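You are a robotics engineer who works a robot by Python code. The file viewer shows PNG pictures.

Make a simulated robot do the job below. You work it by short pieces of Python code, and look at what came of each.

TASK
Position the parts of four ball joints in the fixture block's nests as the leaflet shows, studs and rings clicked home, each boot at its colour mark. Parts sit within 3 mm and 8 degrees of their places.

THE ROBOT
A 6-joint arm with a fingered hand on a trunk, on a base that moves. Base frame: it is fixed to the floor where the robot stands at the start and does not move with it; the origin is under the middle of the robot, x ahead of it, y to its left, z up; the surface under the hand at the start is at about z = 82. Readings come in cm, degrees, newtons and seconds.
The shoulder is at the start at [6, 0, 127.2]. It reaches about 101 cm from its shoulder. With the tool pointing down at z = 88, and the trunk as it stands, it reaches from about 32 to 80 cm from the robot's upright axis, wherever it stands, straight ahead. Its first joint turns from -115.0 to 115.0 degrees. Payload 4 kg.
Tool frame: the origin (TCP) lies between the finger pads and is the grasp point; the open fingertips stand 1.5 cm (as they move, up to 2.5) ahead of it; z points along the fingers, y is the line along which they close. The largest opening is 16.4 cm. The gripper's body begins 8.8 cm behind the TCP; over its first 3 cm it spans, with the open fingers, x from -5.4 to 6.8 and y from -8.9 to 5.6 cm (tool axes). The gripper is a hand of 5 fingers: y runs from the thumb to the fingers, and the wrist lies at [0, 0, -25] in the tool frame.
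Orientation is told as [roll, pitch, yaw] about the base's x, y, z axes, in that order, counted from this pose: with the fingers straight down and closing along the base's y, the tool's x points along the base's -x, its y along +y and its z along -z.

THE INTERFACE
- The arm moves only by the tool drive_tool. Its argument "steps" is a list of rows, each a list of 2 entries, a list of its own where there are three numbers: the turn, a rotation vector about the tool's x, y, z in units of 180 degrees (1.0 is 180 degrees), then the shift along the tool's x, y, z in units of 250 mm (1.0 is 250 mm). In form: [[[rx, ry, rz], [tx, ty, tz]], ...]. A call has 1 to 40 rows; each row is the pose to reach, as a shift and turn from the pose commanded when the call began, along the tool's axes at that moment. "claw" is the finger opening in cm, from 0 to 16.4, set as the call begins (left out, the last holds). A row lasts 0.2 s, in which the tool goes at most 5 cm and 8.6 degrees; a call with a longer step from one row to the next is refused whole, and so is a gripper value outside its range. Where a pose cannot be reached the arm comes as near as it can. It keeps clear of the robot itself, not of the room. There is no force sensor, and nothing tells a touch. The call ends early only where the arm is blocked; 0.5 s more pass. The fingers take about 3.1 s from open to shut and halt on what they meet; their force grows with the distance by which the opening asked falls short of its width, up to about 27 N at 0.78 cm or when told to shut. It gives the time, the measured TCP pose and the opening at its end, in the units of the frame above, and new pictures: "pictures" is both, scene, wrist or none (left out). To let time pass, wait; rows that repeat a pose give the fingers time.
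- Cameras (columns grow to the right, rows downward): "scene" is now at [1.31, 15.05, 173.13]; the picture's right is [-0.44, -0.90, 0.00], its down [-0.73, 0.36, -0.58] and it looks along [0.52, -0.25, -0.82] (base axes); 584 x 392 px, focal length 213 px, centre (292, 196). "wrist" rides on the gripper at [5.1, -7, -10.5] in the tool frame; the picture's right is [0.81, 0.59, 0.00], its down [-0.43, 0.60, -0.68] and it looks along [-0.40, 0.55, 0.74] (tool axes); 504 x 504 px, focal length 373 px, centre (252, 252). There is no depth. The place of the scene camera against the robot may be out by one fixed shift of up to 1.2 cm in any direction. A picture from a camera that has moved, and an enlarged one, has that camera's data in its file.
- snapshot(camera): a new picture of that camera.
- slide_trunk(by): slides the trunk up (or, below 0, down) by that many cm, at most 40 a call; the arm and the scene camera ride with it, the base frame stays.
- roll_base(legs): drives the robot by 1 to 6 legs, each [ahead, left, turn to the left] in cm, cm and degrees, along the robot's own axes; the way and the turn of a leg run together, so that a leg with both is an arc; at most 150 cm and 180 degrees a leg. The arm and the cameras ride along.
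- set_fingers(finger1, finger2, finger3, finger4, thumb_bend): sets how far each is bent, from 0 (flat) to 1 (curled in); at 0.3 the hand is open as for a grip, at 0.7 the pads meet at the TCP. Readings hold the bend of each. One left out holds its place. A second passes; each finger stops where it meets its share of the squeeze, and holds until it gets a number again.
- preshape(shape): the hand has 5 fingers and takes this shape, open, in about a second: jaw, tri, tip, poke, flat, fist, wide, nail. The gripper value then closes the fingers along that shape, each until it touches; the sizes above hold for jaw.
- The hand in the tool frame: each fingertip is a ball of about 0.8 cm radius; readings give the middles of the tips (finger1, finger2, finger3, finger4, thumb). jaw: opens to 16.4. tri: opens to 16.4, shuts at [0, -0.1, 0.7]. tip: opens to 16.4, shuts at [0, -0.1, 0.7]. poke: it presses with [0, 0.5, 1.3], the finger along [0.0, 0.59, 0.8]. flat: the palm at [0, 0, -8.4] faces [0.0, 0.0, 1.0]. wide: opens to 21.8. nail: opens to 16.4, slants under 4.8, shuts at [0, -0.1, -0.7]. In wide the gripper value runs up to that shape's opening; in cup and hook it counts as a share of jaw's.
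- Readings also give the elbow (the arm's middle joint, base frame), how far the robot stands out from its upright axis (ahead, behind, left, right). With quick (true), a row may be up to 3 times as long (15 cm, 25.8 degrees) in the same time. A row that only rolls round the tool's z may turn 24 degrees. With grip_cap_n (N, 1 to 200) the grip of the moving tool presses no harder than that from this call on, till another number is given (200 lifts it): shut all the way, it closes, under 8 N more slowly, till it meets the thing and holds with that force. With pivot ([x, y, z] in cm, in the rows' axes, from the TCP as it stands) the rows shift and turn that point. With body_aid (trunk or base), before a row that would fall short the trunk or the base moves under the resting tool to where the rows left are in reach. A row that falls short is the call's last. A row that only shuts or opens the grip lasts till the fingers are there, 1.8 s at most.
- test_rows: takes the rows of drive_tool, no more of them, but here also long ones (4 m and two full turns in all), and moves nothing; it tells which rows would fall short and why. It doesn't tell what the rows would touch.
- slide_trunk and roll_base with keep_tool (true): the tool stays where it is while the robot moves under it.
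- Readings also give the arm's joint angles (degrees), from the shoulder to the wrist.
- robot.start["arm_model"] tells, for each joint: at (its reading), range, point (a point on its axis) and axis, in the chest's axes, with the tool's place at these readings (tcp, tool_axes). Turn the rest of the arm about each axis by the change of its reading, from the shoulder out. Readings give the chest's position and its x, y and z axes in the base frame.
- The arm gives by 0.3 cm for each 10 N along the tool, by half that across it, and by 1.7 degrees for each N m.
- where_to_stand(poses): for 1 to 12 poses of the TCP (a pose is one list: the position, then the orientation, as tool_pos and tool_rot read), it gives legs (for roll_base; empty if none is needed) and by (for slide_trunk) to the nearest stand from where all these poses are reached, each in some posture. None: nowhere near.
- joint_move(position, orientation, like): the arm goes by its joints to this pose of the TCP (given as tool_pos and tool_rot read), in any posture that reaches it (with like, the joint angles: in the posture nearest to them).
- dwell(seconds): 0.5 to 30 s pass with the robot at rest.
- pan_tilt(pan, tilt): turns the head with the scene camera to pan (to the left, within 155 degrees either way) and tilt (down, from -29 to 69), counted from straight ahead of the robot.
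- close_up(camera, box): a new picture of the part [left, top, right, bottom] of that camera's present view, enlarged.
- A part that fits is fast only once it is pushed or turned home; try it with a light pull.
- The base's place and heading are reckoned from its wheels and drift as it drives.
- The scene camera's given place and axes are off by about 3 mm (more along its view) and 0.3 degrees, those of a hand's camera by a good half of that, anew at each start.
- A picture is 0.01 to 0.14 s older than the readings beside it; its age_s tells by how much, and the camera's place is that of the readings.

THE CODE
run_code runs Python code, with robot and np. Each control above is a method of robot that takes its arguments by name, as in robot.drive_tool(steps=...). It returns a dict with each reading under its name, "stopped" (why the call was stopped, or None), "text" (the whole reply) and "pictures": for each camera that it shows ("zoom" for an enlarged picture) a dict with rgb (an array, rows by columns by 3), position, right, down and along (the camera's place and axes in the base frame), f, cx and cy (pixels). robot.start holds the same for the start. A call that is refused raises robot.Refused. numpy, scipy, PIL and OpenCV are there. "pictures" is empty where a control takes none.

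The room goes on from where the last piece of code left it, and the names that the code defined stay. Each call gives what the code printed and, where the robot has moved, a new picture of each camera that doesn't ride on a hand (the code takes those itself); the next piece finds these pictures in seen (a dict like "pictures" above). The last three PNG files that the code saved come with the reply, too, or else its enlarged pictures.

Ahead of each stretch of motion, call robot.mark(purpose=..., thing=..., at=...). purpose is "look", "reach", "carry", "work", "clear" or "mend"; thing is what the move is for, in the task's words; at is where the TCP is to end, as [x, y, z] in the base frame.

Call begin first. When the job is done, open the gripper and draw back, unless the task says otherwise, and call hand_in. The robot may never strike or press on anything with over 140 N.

Request:
begin()

```text
The code runs in /workdir/runs/start0.
t: 0.0
tool_pos: [45.75, -24.63, 112.78]
tool_rot: [0.0, 0.1, 0.1]
width: 16.39
shape: jaw
bend: [0.3, 0.3, 0.3, 0.3, 0.3]
fingertips: [[8.51, -2.81, 0.7], [5.25, 7.24, 0.77], [-5.3, 7.36, 0.75], [-8.6, -2.82, 0.69], [0.06, -8.96, 0.71]]
joint angles: [31.8, 14.8, 0.0, 114.3, 0.0, 51.0, -121.8]
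elbow: [16.67, -6.7, 160.42]
trunk travel left (down, up): [-80.0, 19.0]
robot x, y, heading: [-0.03, -0.04, -0.0]
stands out: [55.4, 30.8, 30.8, 34.5]
chest position: [0.07, 0.09, 127.27]
chest axes: [[1.0, 0.0, -0.001], [0.0, 1.0, 0.0], [0.001, 0.0, 1.0]]
head pan, tilt: [-26.1, 54.6]
at 0 s; pictures: scene
```

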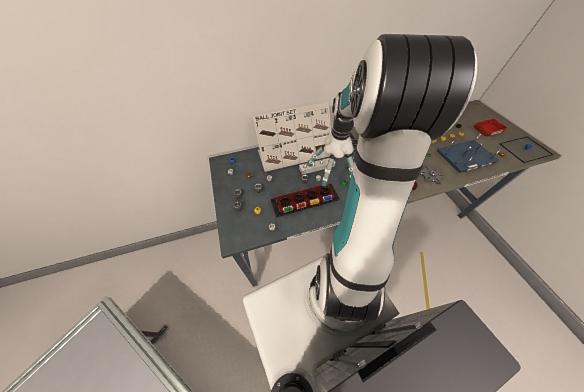

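```python
import numpy as np, cv2
from PIL import Image
print(robot.start.keys())
print(robot.start['arm_model'])
def save(p,name,scale=1):
    im=Image.fromarray(np.asarray(p['rgb']).astype(np.uint8))
    if scale!=1: im=im.resize((int(im.width*scale),int(im.height*scale)),Image.LANCZOS)
    im.save(name)
r=robot.close_up(camera='scene',box=[245,95,345,175])
print(r['text'])
z=r['pictures']['zoom']; print(z['rgb'].shape,{k:v for k,v in z.items() if k!='rgb'})
save(z,'a.png')
r=robot.close_up(camera='scene',box=[205,140,365,250])
z2=r['pictures']['zoom'];save(z2,'b.png')
r=robot.snapshot(camera='wrist')
w=r['pictures']['wrist'];save(w,'c.png',2)
print({k:v for k,v in w.items() if k!='rgb'})
```

```text
dict_keys(['stopped', 'text', 't', 'tool_pos', 'tool_rot', 'width', 'shape', 'bend', 'fingertips', 'joint angles', 'elbow', 'trunk travel left (down, up)', 'robot x, y, heading', 'stands out', 'chest position', 'chest axes', 'head pan, tilt', 'pictures', 'arm_model'])
{'at': [31.84, 14.76, 0.0, 114.27, -0.01, 50.97, -121.83], 'range': [[-112.0, 112.0], [-18.0, 155.0], [0.0, 0.0], [2.0, 147.0], [-164.0, 164.0], [-81.0, 81.0], [-172.0, 172.0]], 'point': [[5.88, 0.0, -9.96], [5.88, 0.0, 0.04], [8.16, -1.42, 10.27], [16.68, -6.73, 33.17], [27.31, -13.32, 28.06], [45.46, -24.59, 10.76], [45.47, -24.59, 3.76]], 'axis': [[0.001, 0.0, -1.0], [0.5275, 0.8496, 0.0005], [0.0, 0.0, 0.0], [0.5275, 0.8496, 0.0005], [0.6605, -0.4097, -0.6292], [0.5274, 0.8496, 0.0004], [0.0009, 0.0, -1.0]], 'slides': [False, False, False, False, False, False, False], 'tcp': [45.48, -24.59, -14.24], 'tool_axes': [[-1.0, 0.0, -0.0009], [0.0, 1.0, 0.0], [0.0009, 0.0, -1.0]]}
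4.90 times; it has an f, cx and cy of its own
(392, 584, 3) {'position': array([  1.31,  15.05, 173.13]), 'right': array([-4.402e-01, -8.979e-01,  4.000e-04]), 'down': array([-0.7327,  0.3589, -0.5783]), 'along': array([ 0.5191, -0.2549, -0.8158]), 'f': 1042.3, 'cx': 277.3, 'cy': 494.9, 'age_s': 0.027}
{'position': array([ 40.85, -31.58, 123.27]), 'right': array([-0.8089,  0.588 ,  0.001 ]), 'down': array([0.4337, 0.5954, 0.6764]), 'along': array([ 0.397 ,  0.5476, -0.7366]), 'f': 372.6, 'cx': 252.0, 'cy': 252.0, 'age_s': 0.035}
at 0 s; pictures: a.png, b.png, c.png
```

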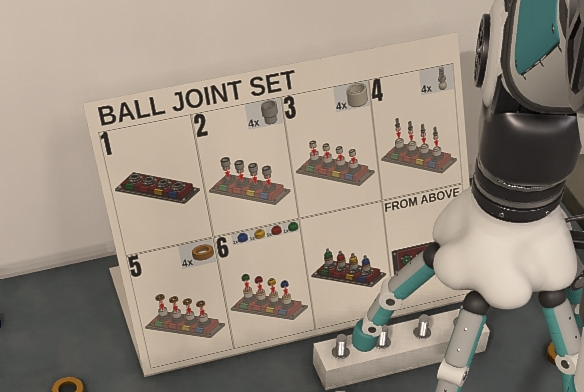

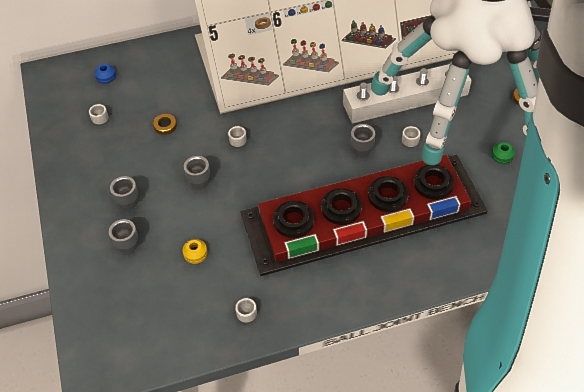

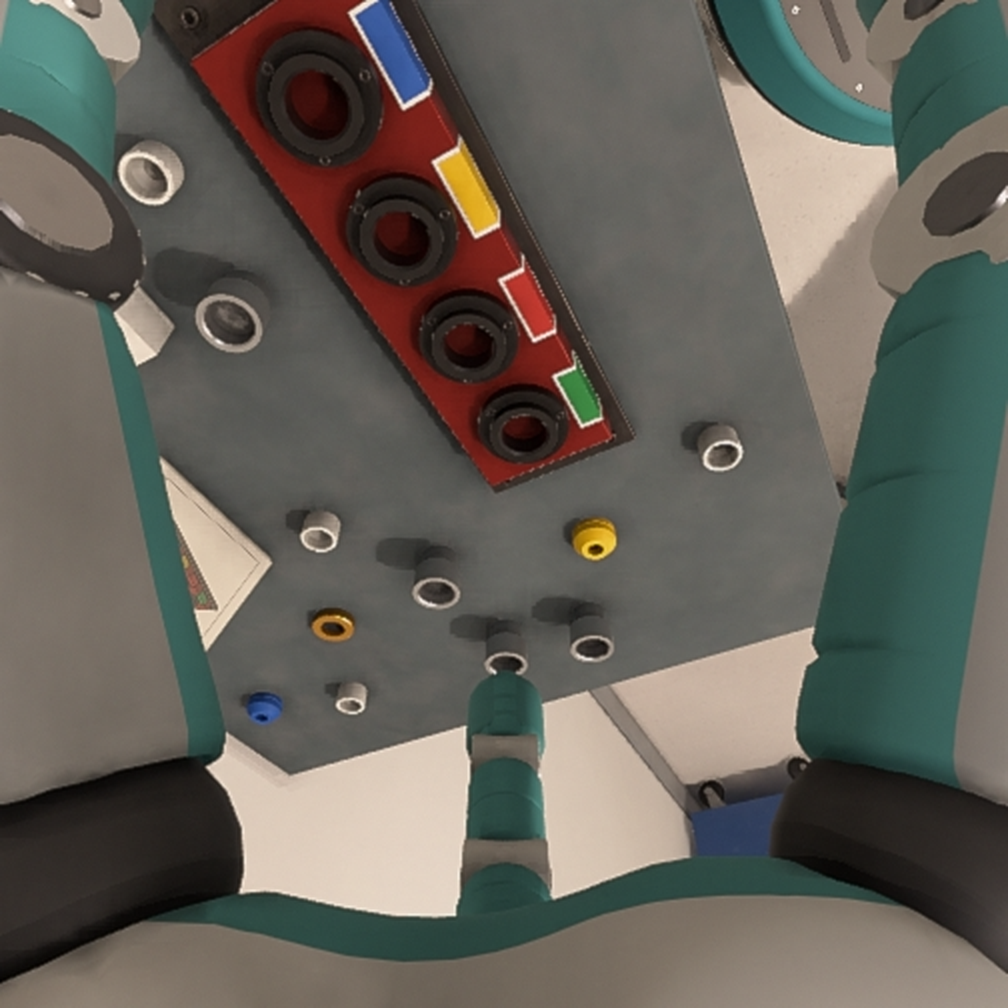

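```python
for i,b in enumerate([[255,103,295,145],[290,100,330,140],[262,135,332,175]]):
    r=robot.close_up(camera='scene',box=b)
    print(r['text'])
    save(r['pictures']['zoom'],f'l{i}.png',2)
```

```text
9.33 times; it has an f, cx and cy of its own
9.80 times; it has an f, cx and cy of its own
8.34 times; it has an f, cx and cy of its own
at 0 s; pictures: l0.png, l1.png, l2.png
```

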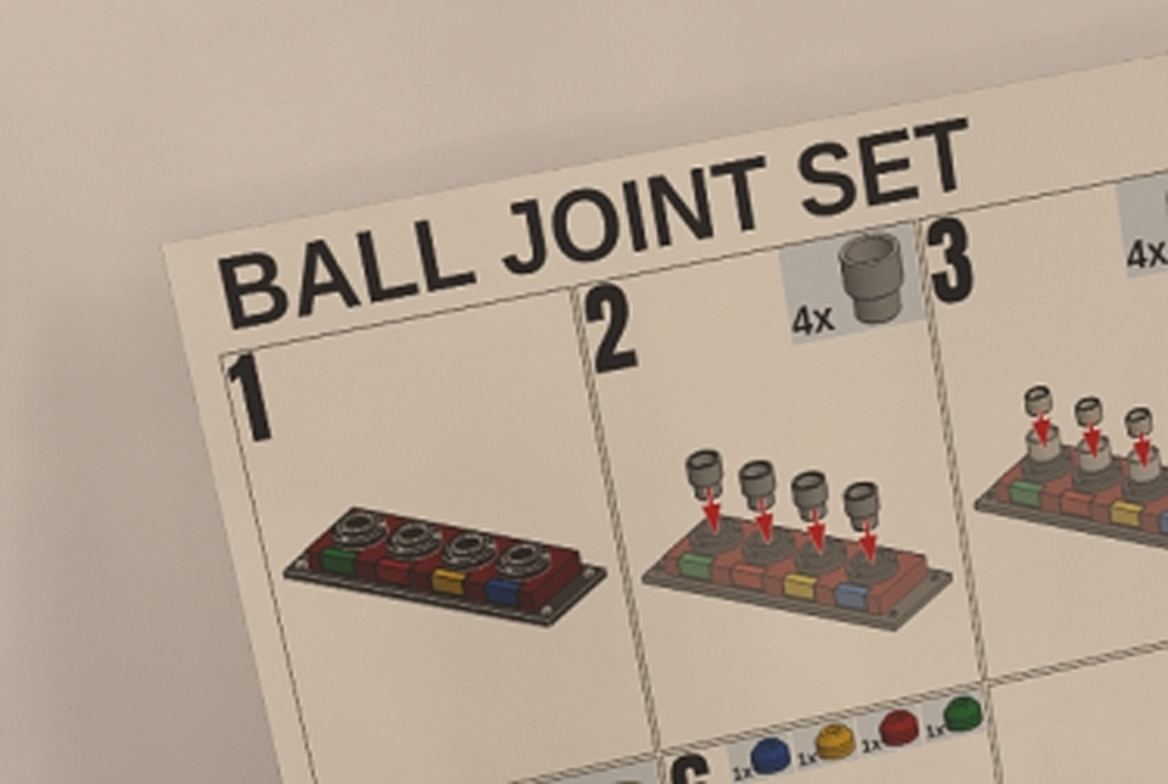

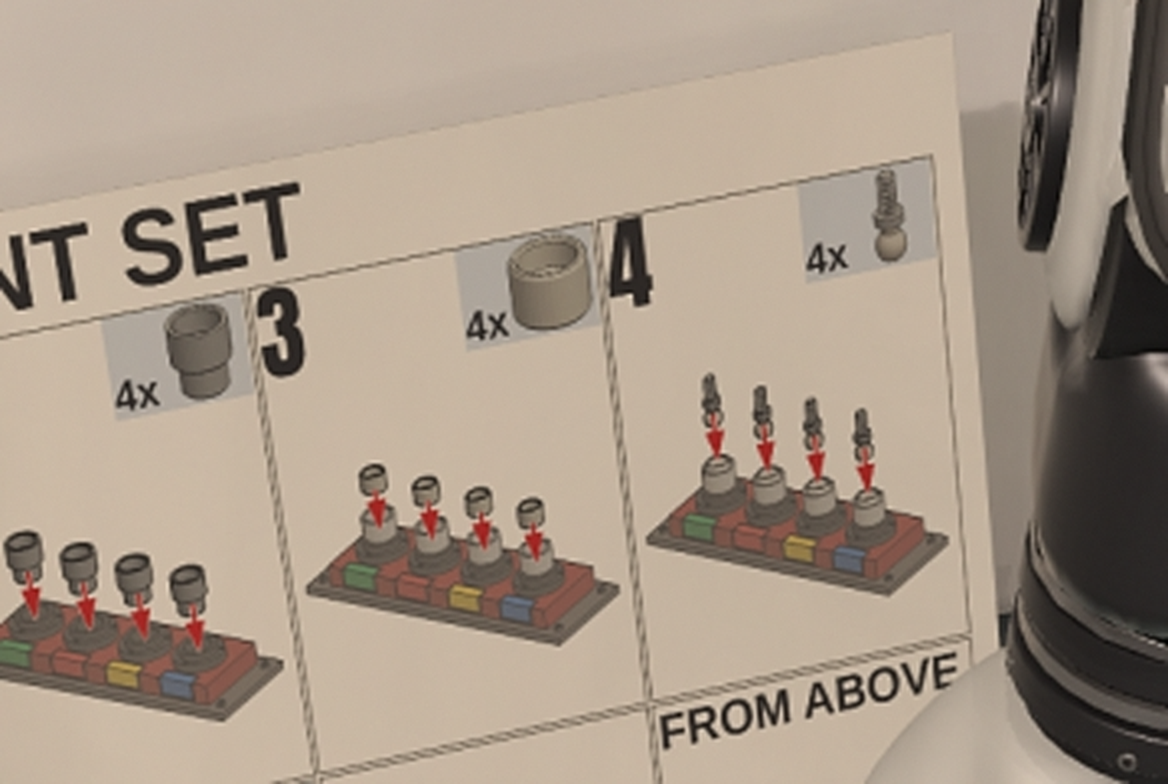

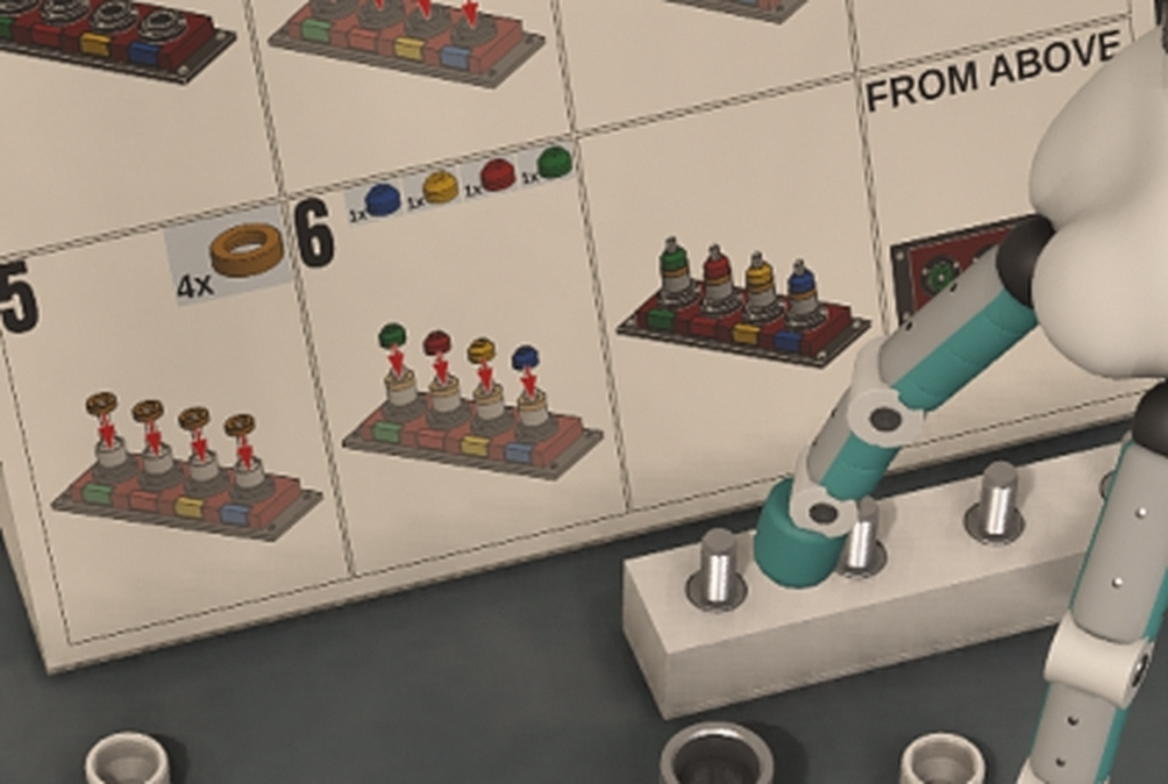

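```python
import pickle
def cu(cam,box,name=None,scale=1):
    r=robot.close_up(camera=cam,box=box); p=r['pictures']['zoom']
    if name: save(p,name,scale)
    return p
def ray(p,u,v):
    d=np.array(p['along'])+np.array(p['right'])*(u-p['cx'])/p['f']+np.array(p['down'])*(v-p['cy'])/p['f']
    return np.array(p['position'],float),d/np.linalg.norm(d)
def onz(p,u,v,z):
    o,d=ray(p,u,v); return o+d*(z-o[2])/d[2]
def proj(p,X):
    X=np.atleast_2d(X)-np.array(p['position'])
    M=np.array([p['right'],p['down'],p['along']]).T
    c=np.linalg.solve(M,X.T).T
    return np.c_[p['cx']+p['f']*c[:,0]/c[:,2],p['cy']+p['f']*c[:,1]/c[:,2]]
def tri(obs):
    A=np.zeros((3,3));b=np.zeros(3);R=[]
    for p,u,v in obs:
        o,d=ray(p,u,v);M=np.eye(3)-np.outer(d,d);A+=M;b+=M@o;R.append((o,M))
    X=np.linalg.solve(A,b)
    return X,[round(float(np.linalg.norm(M@(X-o))),2) for o,M in R]
S0a=cu('scene',[215,150,305,210],'s0a.png',2)
S0b=cu('scene',[265,160,355,220],'s0b.png',2)
S0c=cu('scene',[215,180,305,240],'s0c.png',2)
```

```text
at 0 s; pictures: s0a.png, s0b.png, s0c.png
```

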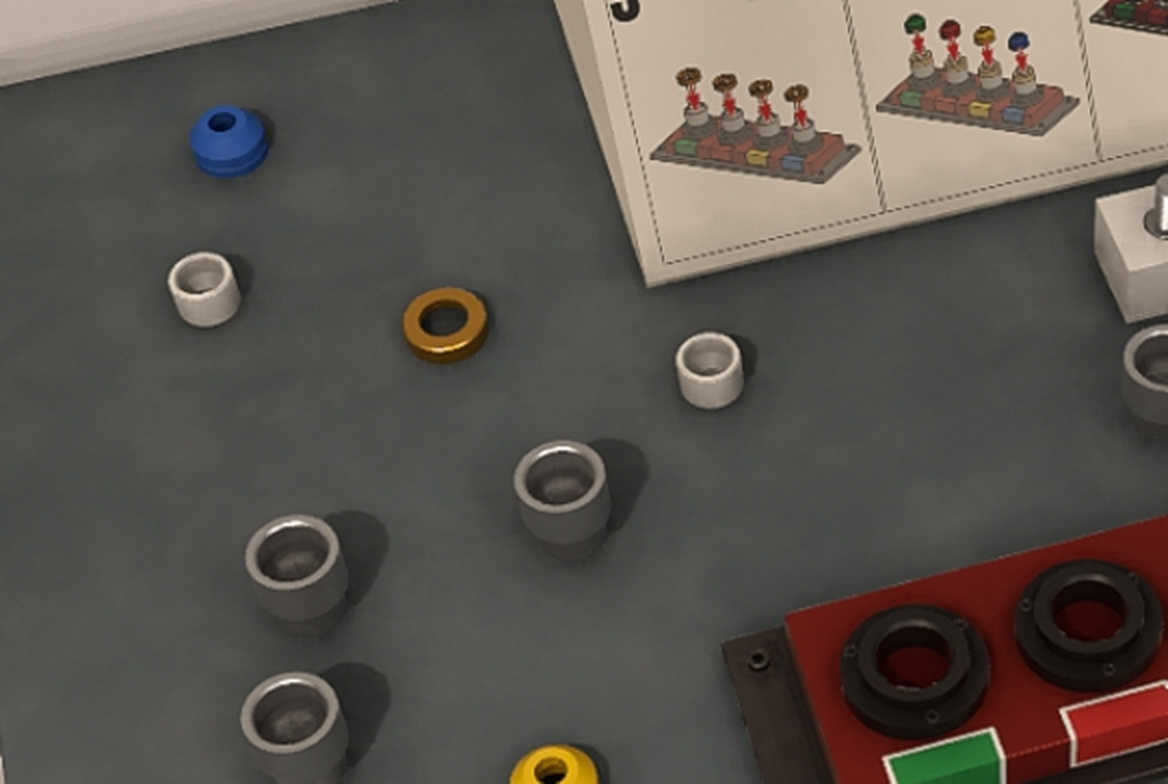

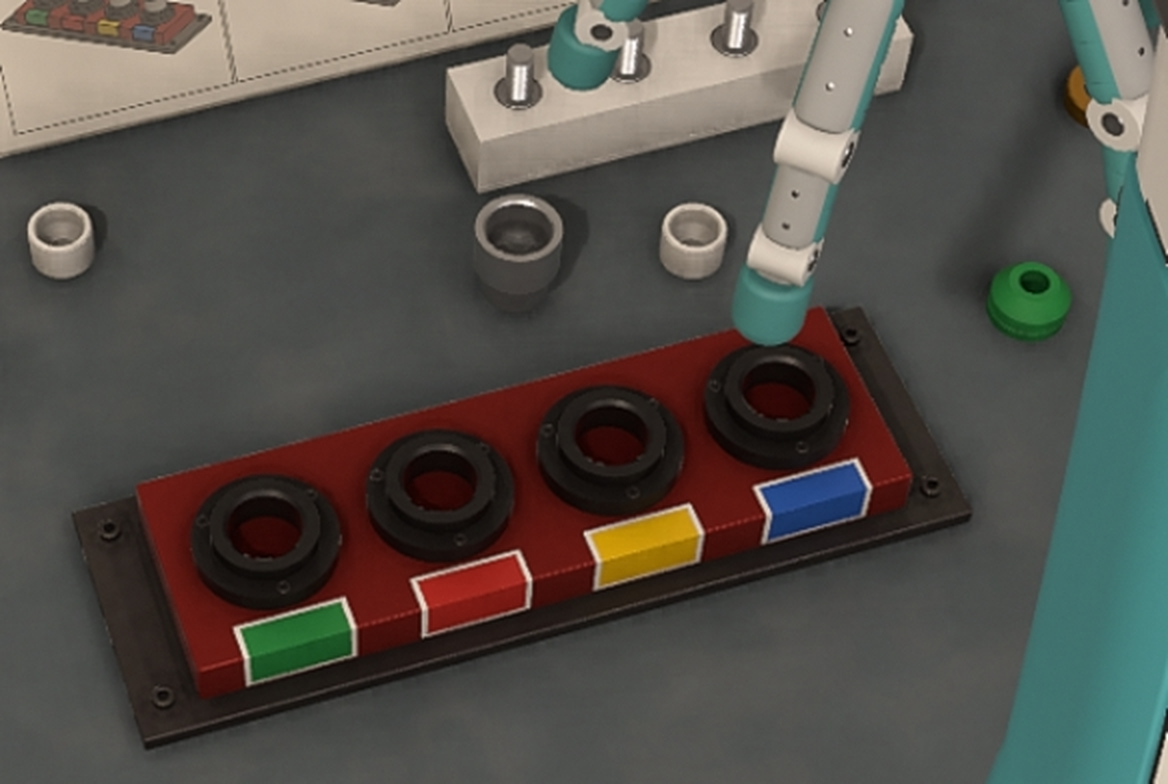

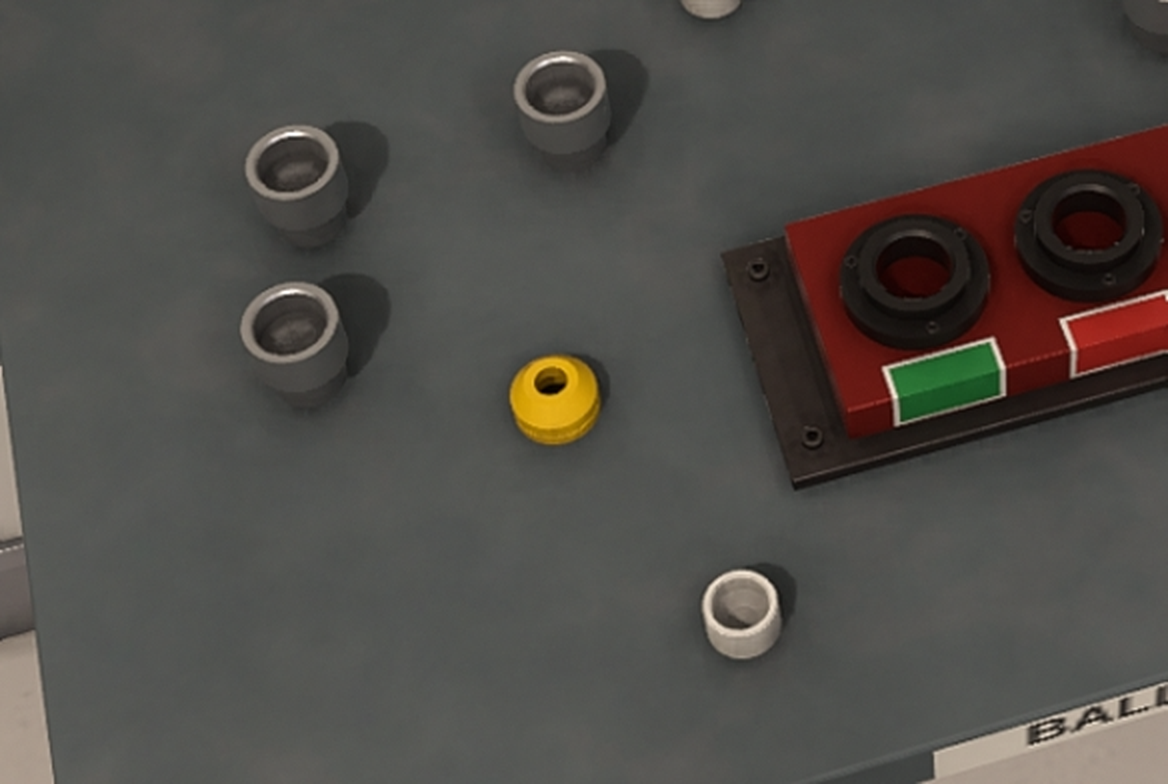

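```python
W0=w
W0a=cu('wrist',[50,0,250,200],'w0a.png',2)
W0b=cu('wrist',[190,130,390,330],'w0b.png',2)
W0c=cu('wrist',[110,220,310,420],'w0c.png',2)
print(W0a['rgb'].shape)
```

```text
(504, 504, 3)
at 0 s; pictures: w0a.png, w0b.png, w0c.png
```

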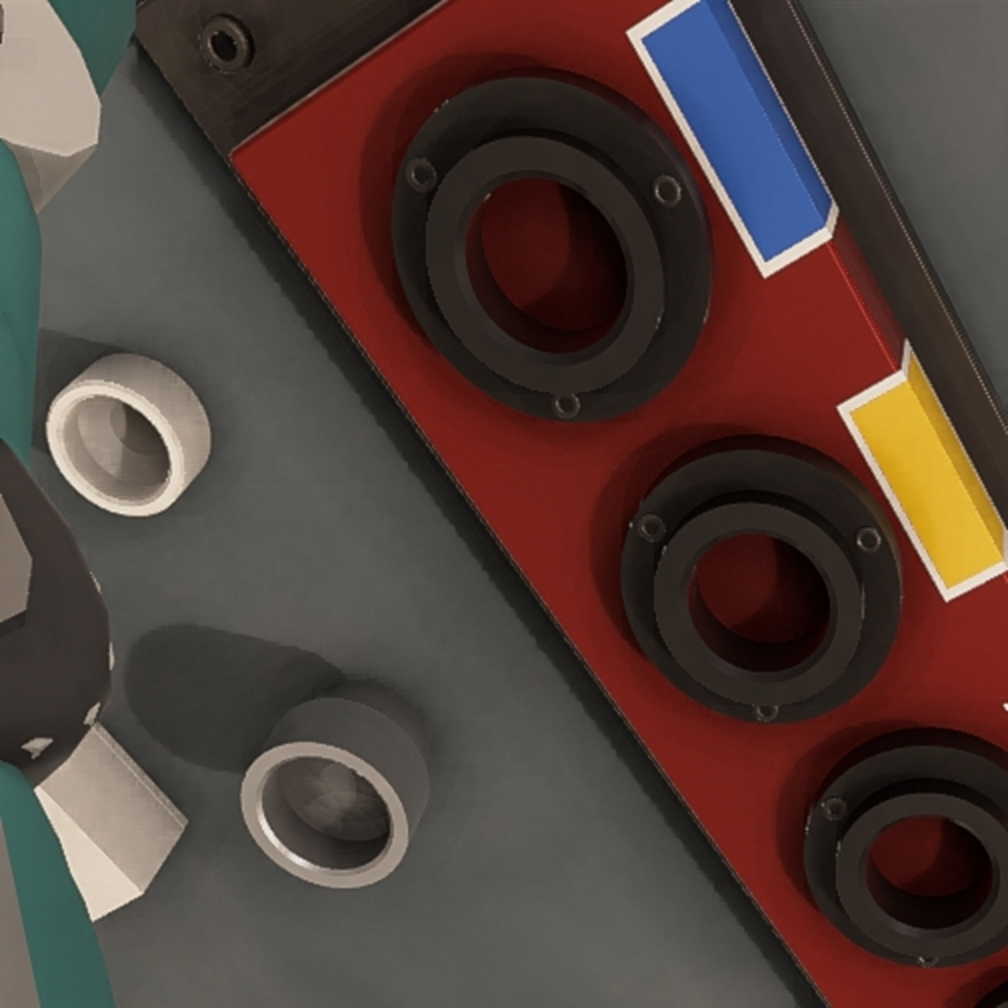

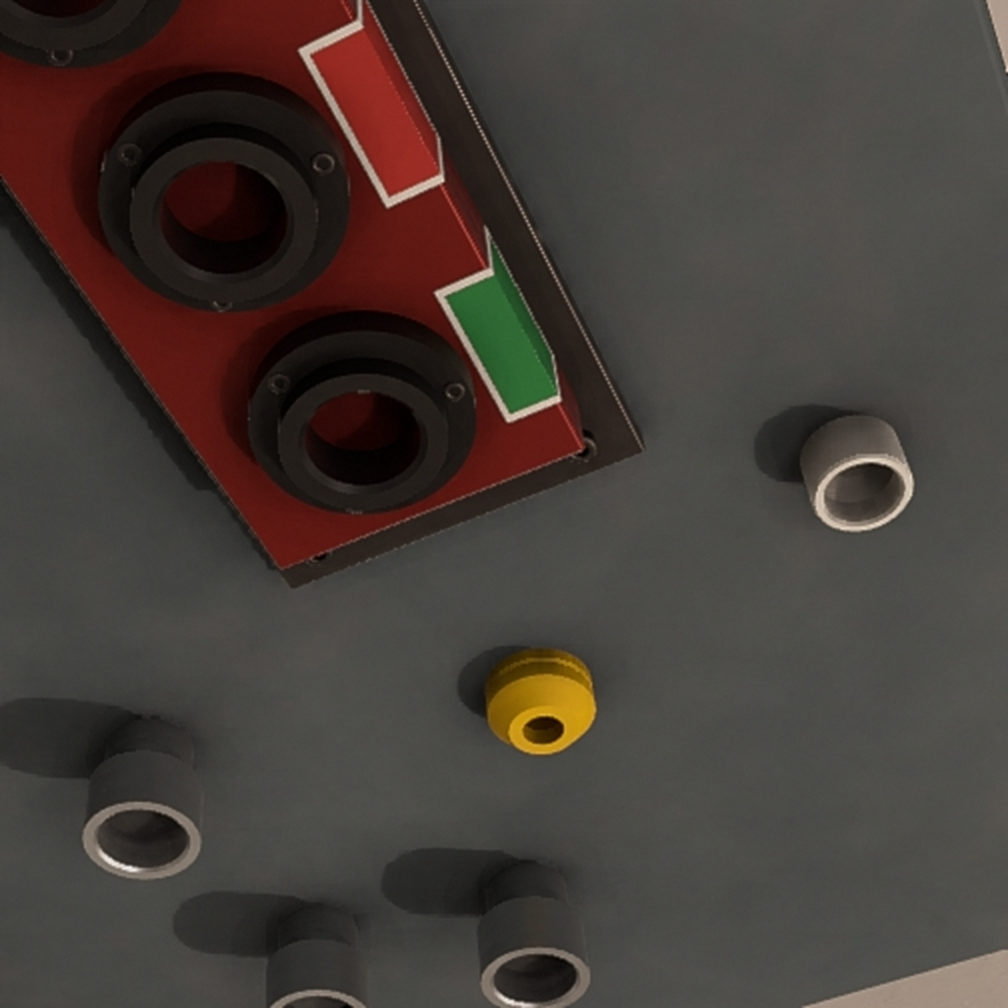

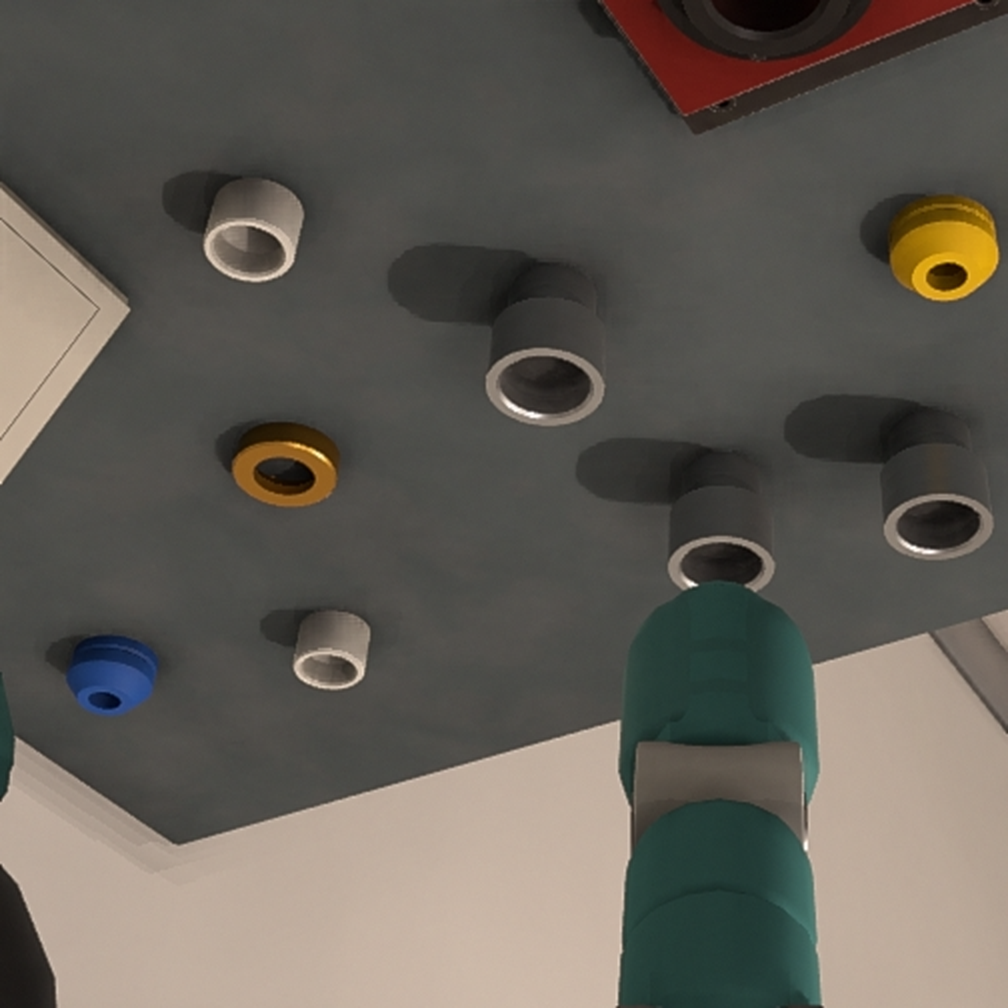

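```python
def T2(*obs):
    return tri([(p,u/2,v/2) for p,u,v in obs])
np.set_printoptions(precision=2,suppress=True,linewidth=150)
pts={
'H_a top':[(S0b,518,232),(W0a,325,814)],
'H_b top':[(S0c,560,88),(W0c,545,385)],
'H_c top':[(S0c,292,162),(W0c,722,565)],
'H_d top':[(S0c,290,320),(W0c,938,524)],
'S_a':[(S0b,693,228),(W0a,116,447)],
'S_b':[(S0a,708,356),(W0c,249,251)],
'S_c':[(S0a,202,275),(W0c,329,668)],
'S_d':[(S0c,741,601),(W0b,863,493)],
'R_a':[(S0a,444,318),(W0c,285,473)],
'Byel':[(S0c,550,381),(W0b,543,729)],
'Bblue':[(S0a,222,122),(W0c,104,701)],
'Ngreen':[(S0b,264,530),(W0b,360,441)],
'Nred':[(S0b,440,485),(W0b,223,216)],
'Nyel':[(S0b,611,430),(W0a,758,602)],
'Nblue':[(S0b,779,388),(W0a,544,264)],
'plate corner':[(S0b,146,742),(W0b,643,451)],
'block corner':[(S0b,137,486),(W0b,281,570)],
'block corner2':[(S0b,823,308),(W0a,231,155)],
'green label':[(S0b,235,627),(W0b,509,421)],
'blue label':[(S0b,754,487),(W0a,766,277)],
'leaflet corner':[(S0a,648,286),(W0c,130,303)],
'screw':[(S0b,852,333),(W0a,226,44)],
'rack corner bottom':[(S0b,480,192),(W0a,187,822)],
}
for k,v in pts.items(): print(k,*T2(*v))
```

```text
H_a top [ 65.14 -23.87  85.64] [0.3, 0.3]
H_b top [70.59  0.83 85.48] [0.26, 0.26]
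H_c top [71.77 11.65 85.42] [0.22, 0.22]
H_d top [64.65 14.02 85.41] [0.22, 0.22]
S_a [ 63.38 -31.46  83.7 ] [0.23, 0.23]
S_b [75.37 -7.45 83.61] [0.23, 0.23]
S_c [89.41 10.48 83.46] [0.21, 0.21]
S_d [47.31  3.11 83.33] [0.3, 0.3]
R_a [83.28  1.73 82.51] [0.2, 0.2]
Byel [59.17  5.94 83.31] [0.28, 0.28]
Bblue [98.    6.95 83.52] [0.23, 0.23]
Ngreen [56.21 -8.   85.84] [0.37, 0.37]
Nred [ 55.11 -15.    85.8 ] [0.35, 0.35]
Nyel [ 54.07 -22.03  86.24] [0.21, 0.21]
Nblue [ 53.04 -28.98  86.18] [0.27, 0.27]
plate corner [51.69 -0.83 82.16] [0.37, 0.37]
block corner [61.08 -4.79 84.51] [0.34, 0.34]
block corner2 [ 56.69 -33.46  84.75] [0.34, 0.34]
green label [53.38 -5.46 84.57] [0.31, 0.31]
blue label [ 50.27 -26.31  84.65] [0.35, 0.35]
leaflet corner [81.55 -7.04 82.03] [0.22, 0.22]
screw [ 56.04 -34.74  83.08] [0.33, 0.33]
rack corner bottom [ 70.28 -24.98  82.24] [0.26, 0.26]
at 0 s; pictures: none, as the robot has not moved
```

```python
s=robot.snapshot(camera='scene')['pictures']['scene']; S0=s
save(s,'a.png',2)
p=cu('scene',[200,190,420,392],'b.png',2)
p=cu('scene',[330,90,570,250],'c.png',2)
for uv in [(222,257),(209,156),(340,224),(420,200),(561,154),(477,100)]:
    print(uv,onz(s,*uv,82))
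for P in ([[98,7,84,0,0,0],[89,10,84,0,0,0],[53,-29,90,0,0,0],[56,-8,90,0,0,0],[47,3,84,0,0,0]],
          [[98,7,84,0,0,0],[56,-8,90,0,0,0],[53,-29,90,0,0,0]],
          [[89,10,84,0,0,0],[56,-8,90,0,0,0],[53,-29,90,0,0,0],[47,3,84,0,0,0]],
          [[83,2,83,0,0,0],[53,-29,90,0,0,0]]):
    try:
        r=robot.where_to_stand(poses=P); print(r['text'])
    except Exception as e: print(e)
```

```text
(222, 257) [43.44 28.37 82.  ]
(209, 156) [108.09  18.66  82.  ]
(340, 224) [ 34.35 -26.87  82.  ]
(420, 200) [ 27.82 -71.9   82.  ]
(561, 154) [  15.23 -174.9    82.  ]
(477, 100) [  78.06 -181.83   82.  ]
legs: [[30.0, -7.5, 0.0]]
by: 10.0
legs: [[22.5, 0.0, 0.0]]
by: -20.0
legs: [[30.0, -7.5, 0.0]]
by: 10.0
legs: [[22.5, 0.0, 0.0]]
by: 0.0
at 0 s; pictures: scene, a.png, b.png, c.png
```

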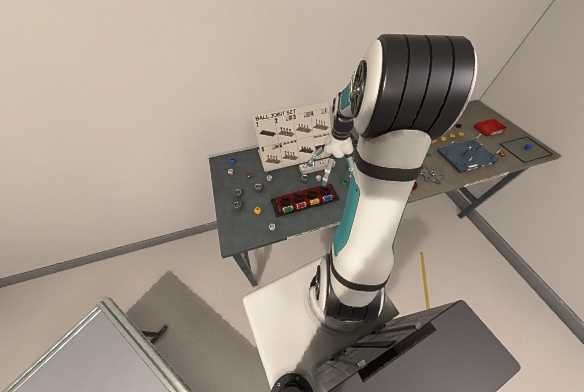

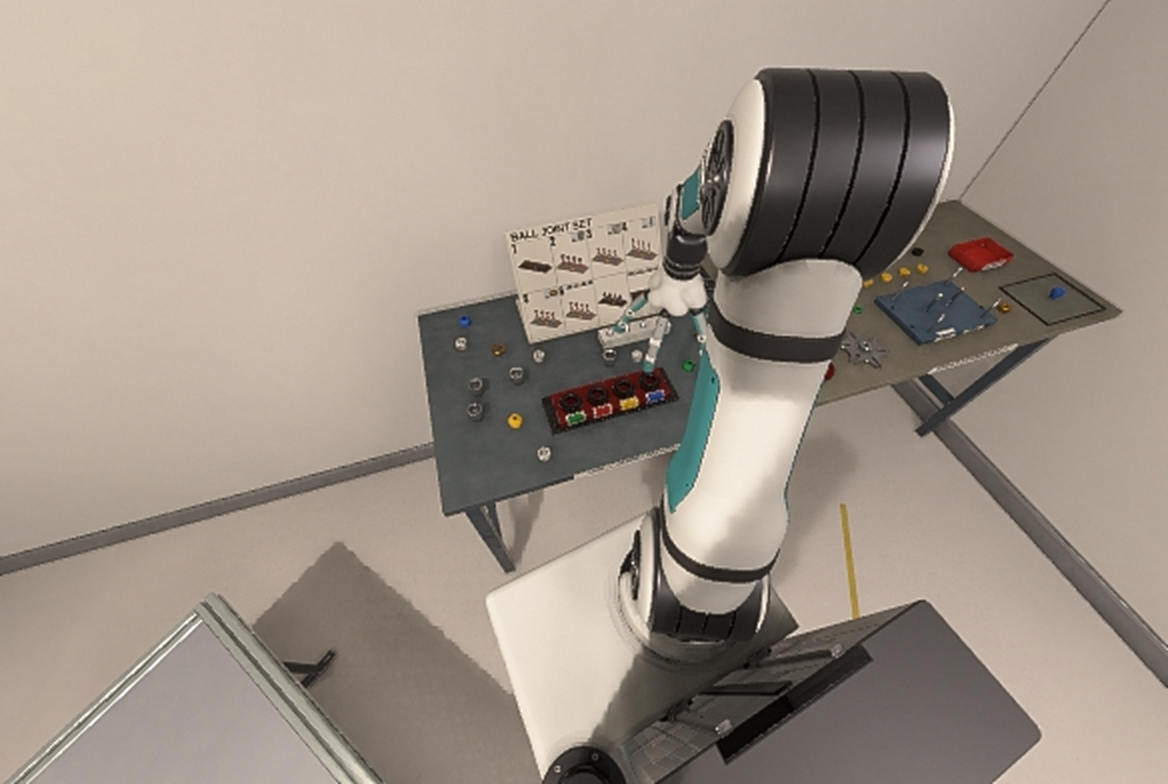

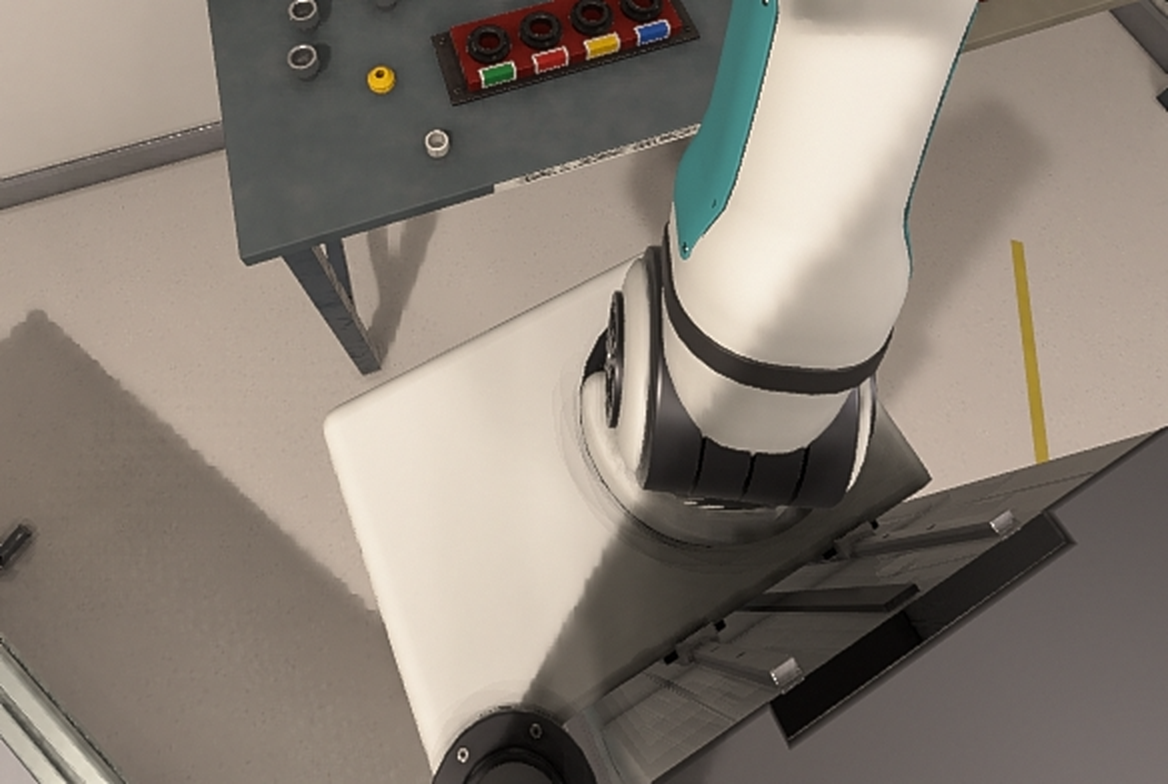

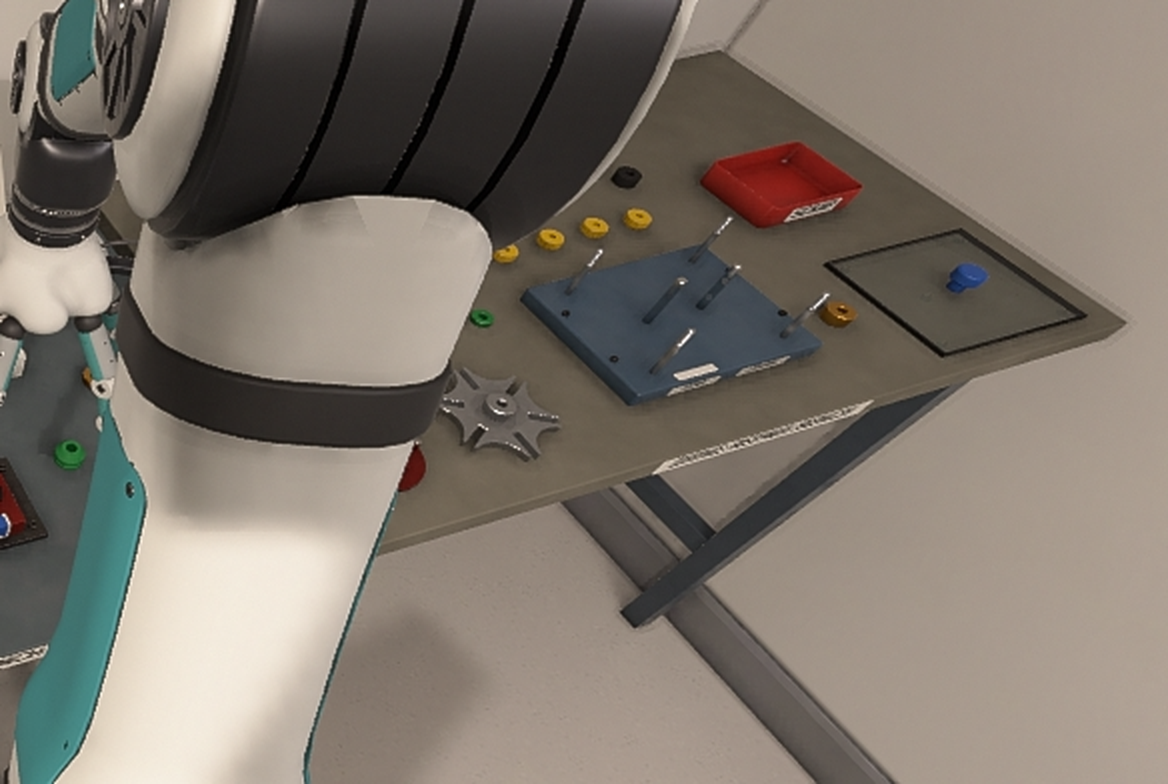

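```python
from scipy.spatial.transform import Rotation as Rot, Slerp
from scipy.optimize import least_squares
R0=np.diag([-1.,1,-1])
def Rof(rpy): return Rot.from_euler('xyz',rpy,degrees=True).as_matrix()@R0
def rpyof(R): return Rot.from_matrix(R@R0.T).as_euler('xyz',degrees=True)
ST=dict(p=np.array(robot.start['tool_pos'],float),R=Rof([0,0,0]),last=robot.start)
LOG=[];FT=[]
def note(r,show=True):
    ST['last']=r
    LOG.append(dict(cmd=ST['p'].copy(),cmdR=ST['R'].copy(),**{k:v for k,v in r.items() if k not in('pictures','text')}))
    FT.append((r['shape'],r['width'],np.array(r['bend']),np.array(r['fingertips'])))
    if show:
        print('t',r['t'],'stop',r['stopped'],'pos',r['tool_pos'],'err',np.array(r['tool_pos'])-ST['p'],'rot',r['tool_rot'],'w',r['width'],'chest',r['chest position'])
        print('   bend',r['bend'],'tips',r['fingertips'],'j',r['joint angles'])
    return r
def dense(P,rad):
    P=[np.array(p,float) for p in P]; out=[P[0]]
    for i in range(1,len(P)-1):
        a,b,c=P[i-1],P[i],P[i+1]
        la,lc=np.linalg.norm(a-b),np.linalg.norm(c-b)
        if la<1e-6 or lc<1e-6: continue
        ra=min(rad,la*(0.5 if i>1 else 0.7)); rc=min(rad,lc*(0.5 if i<len(P)-2 else 0.7))
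        s,e=b+(a-b)/la*ra,b+(c-b)/lc*rc
        for t in np.linspace(0,1,15): out.append((1-t)**2*s+2*t*(1-t)*b+t*t*e)
    out.append(P[-1]); return np.array(out)
def plan(pts,rpy=None,v=4.0,acc=1.3,rad=5,w=7.5,turn=(0,1)):
    D=dense([ST['p']]+list(pts),rad)
    s=np.r_[0,np.cumsum(np.linalg.norm(np.diff(D,axis=0),axis=1))]; L=s[-1]
    R1=ST['R'] if rpy is None else Rof(rpy)
    rv=Rot.from_matrix(ST['R'].T@R1).as_rotvec(); ang=np.degrees(np.linalg.norm(rv))
    for n in range(1,41):
        vel=np.minimum(v,acc*np.minimum(np.arange(1,n+1),np.arange(n,0,-1)))
        if vel.sum()<L-1e-9: continue
        f=np.cumsum(vel)/vel.sum()
        g=np.clip((f-turn[0])/(turn[1]-turn[0]),0,1)
        if np.diff(np.r_[0,g]).max()*ang<=w: break
    else: raise RuntimeError('too long')
    poses=[(np.array([np.interp(fi*L,s,D[:,k]) for k in range(3)]),ST['R']@Rot.from_rotvec(rv*gi).as_matrix()) for fi,gi in zip(f,g)]
    return poses
def rows(poses):
    return [[list(map(float,Rot.from_matrix(ST['R'].T@R).as_rotvec()/np.pi)),list(map(float,ST['R'].T@(p-ST['p'])/25))] for p,R in poses]
def run(poses,show=True,**kw):
    r=robot.drive_tool(steps=rows(poses),**kw)
    ST['p'],ST['R']=poses[-1][0].copy(),poses[-1][1].copy()
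    note(r,show)
    if r['stopped']: print(r['text']); raise RuntimeError('stopped')
    return r
def go(pts,rpy=None,v=4.0,acc=1.3,rad=5,hold=0,turn=(0,1),**kw):
    ps=plan(pts,rpy,v,acc,rad,turn=turn); ps+= [ps[-1]]*hold
    return run(ps,**kw)
def grip(c,n=1,**kw):
    return run([(ST['p'],ST['R'])]*n,claw=c,**kw)
def tcp(): return np.array(ST['last']['tool_pos'],float)
def tR(): return Rof(ST['last']['tool_rot'])
robot.mark(purpose='reach',thing='first housing',at=[64.7,14,97])
note(robot.preshape(shape='tri'))
ps=plan([[64.7,14,97]],[0,0,-8.6])
print(robot.test_rows(steps=rows(ps))['text'])
r=run(ps,claw=7.0,pictures='wrist')
W1=r['pictures']['wrist'];save(W1,'a.png',2)
print({k:v for k,v in W1.items() if k!='rgb'})
S1=cu('scene',[270,120,430,240],'b.png',2)
```

```text
t 0.9 stop None pos [45.72, -24.67, 112.8] err [-0.03 -0.04  0.02] rot [0.0, 0.1, 0.1] w 16.39 chest [0.08, 0.09, 127.27]
   bend [0.08, 0.3, 0.3, 0.08, 0.21] tips [[11.02, -3.69, -0.9], [5.25, 7.24, 0.77], [-5.3, 7.36, 0.75], [-11.03, -3.59, -0.89], [0.06, -8.96, 0.71]] j [31.9, 14.8, 0.0, 114.2, -0.1, 51.1, -121.8]
every row is in reach
fingertips at the last pose, as now bent (base frame): [[53.1, 12.1, 98.0], [60.4, 22.1, 96.4], [70.9, 20.5, 96.4], [74.9, 8.8, 98.0], [63.2, 5.1, 96.4]]
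t 4.2 stop None pos [64.48, 14.16, 96.97] err [-0.22  0.16 -0.03] rot [-0.2, 0.0, -8.5] w 7.02 chest [0.32, 0.15, 127.08]
   bend [0.0, 0.53, 0.53, 0.0, 0.53] tips [[11.26, -3.71, -1.1], [2.47, 3.46, 0.55], [-2.47, 3.51, 0.63], [-11.31, -3.68, -1.08], [-0.01, -4.3, 0.67]] j [-13.5, 47.6, 0.0, 87.5, -0.1, 44.7, -67.8]
{'position': array([ 58.54,   8.04, 107.48]), 'right': array([-0.71,  0.7 , -0.  ]), 'down': array([0.52, 0.53, 0.68]), 'along': array([ 0.48,  0.48, -0.74]), 'f': 372.6, 'cx': 252.0, 'cy': 252.0, 'age_s': 0.018}
at 4 s; pictures: scene, a.png, b.png
```

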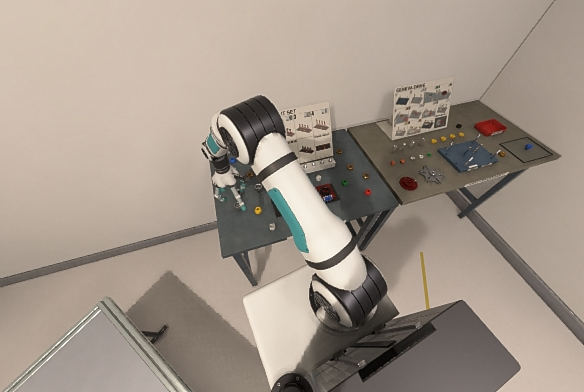

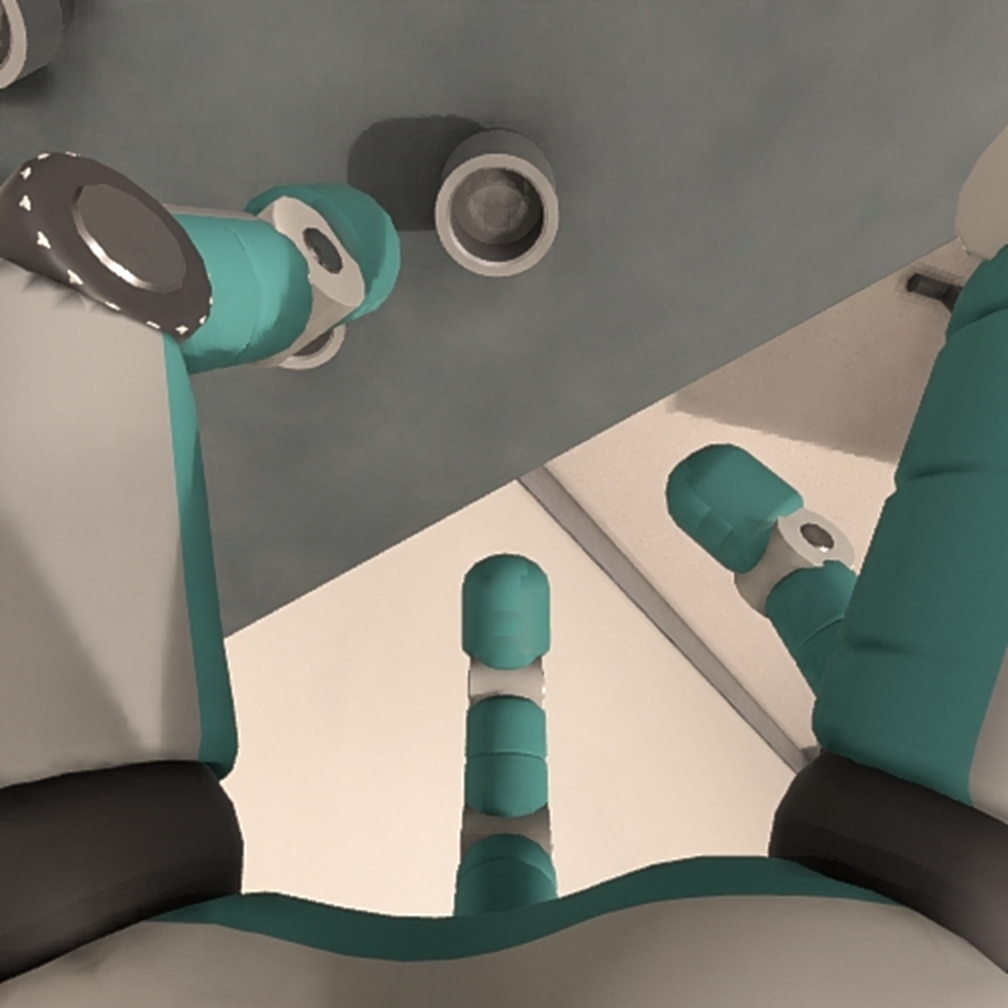

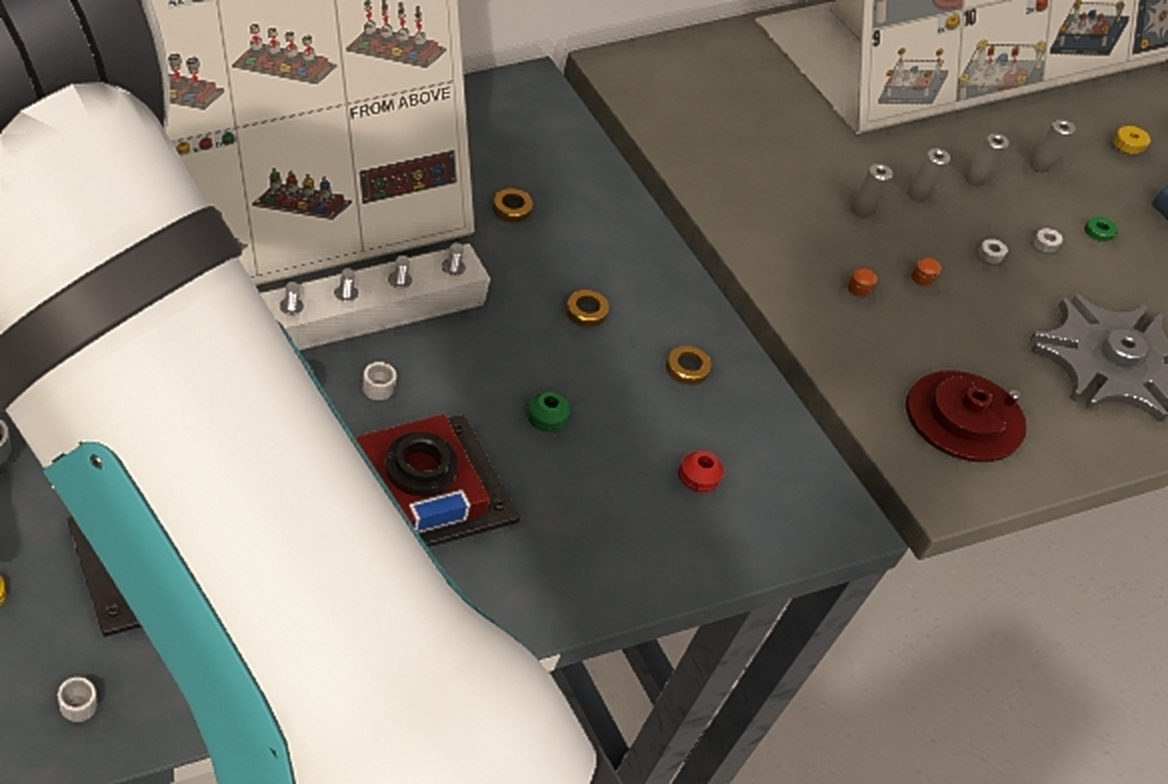

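```python
S1a=cu('scene',[295,135,385,195],'a.png',2)
S1b=cu('scene',[310,160,400,220],'b.png',2)
W1a=cu('wrist',[198,50,298,150],'c.png',2)
print(robot.snapshot(camera='wrist')['text'])
for k in ('position','right','down','along'): print(k,list(W1a[k]))
```

```text
taken
position [np.float64(58.54), np.float64(8.04), np.float64(107.48)]
right [np.float64(-0.7129), np.float64(0.7012), np.float64(-0.002)]
down [np.float64(0.5156), np.float64(0.5262), np.float64(0.6761)]
along [np.float64(0.4751), np.float64(0.481), np.float64(-0.7368)]
at 4 s; pictures: a.png, b.png, c.png
```

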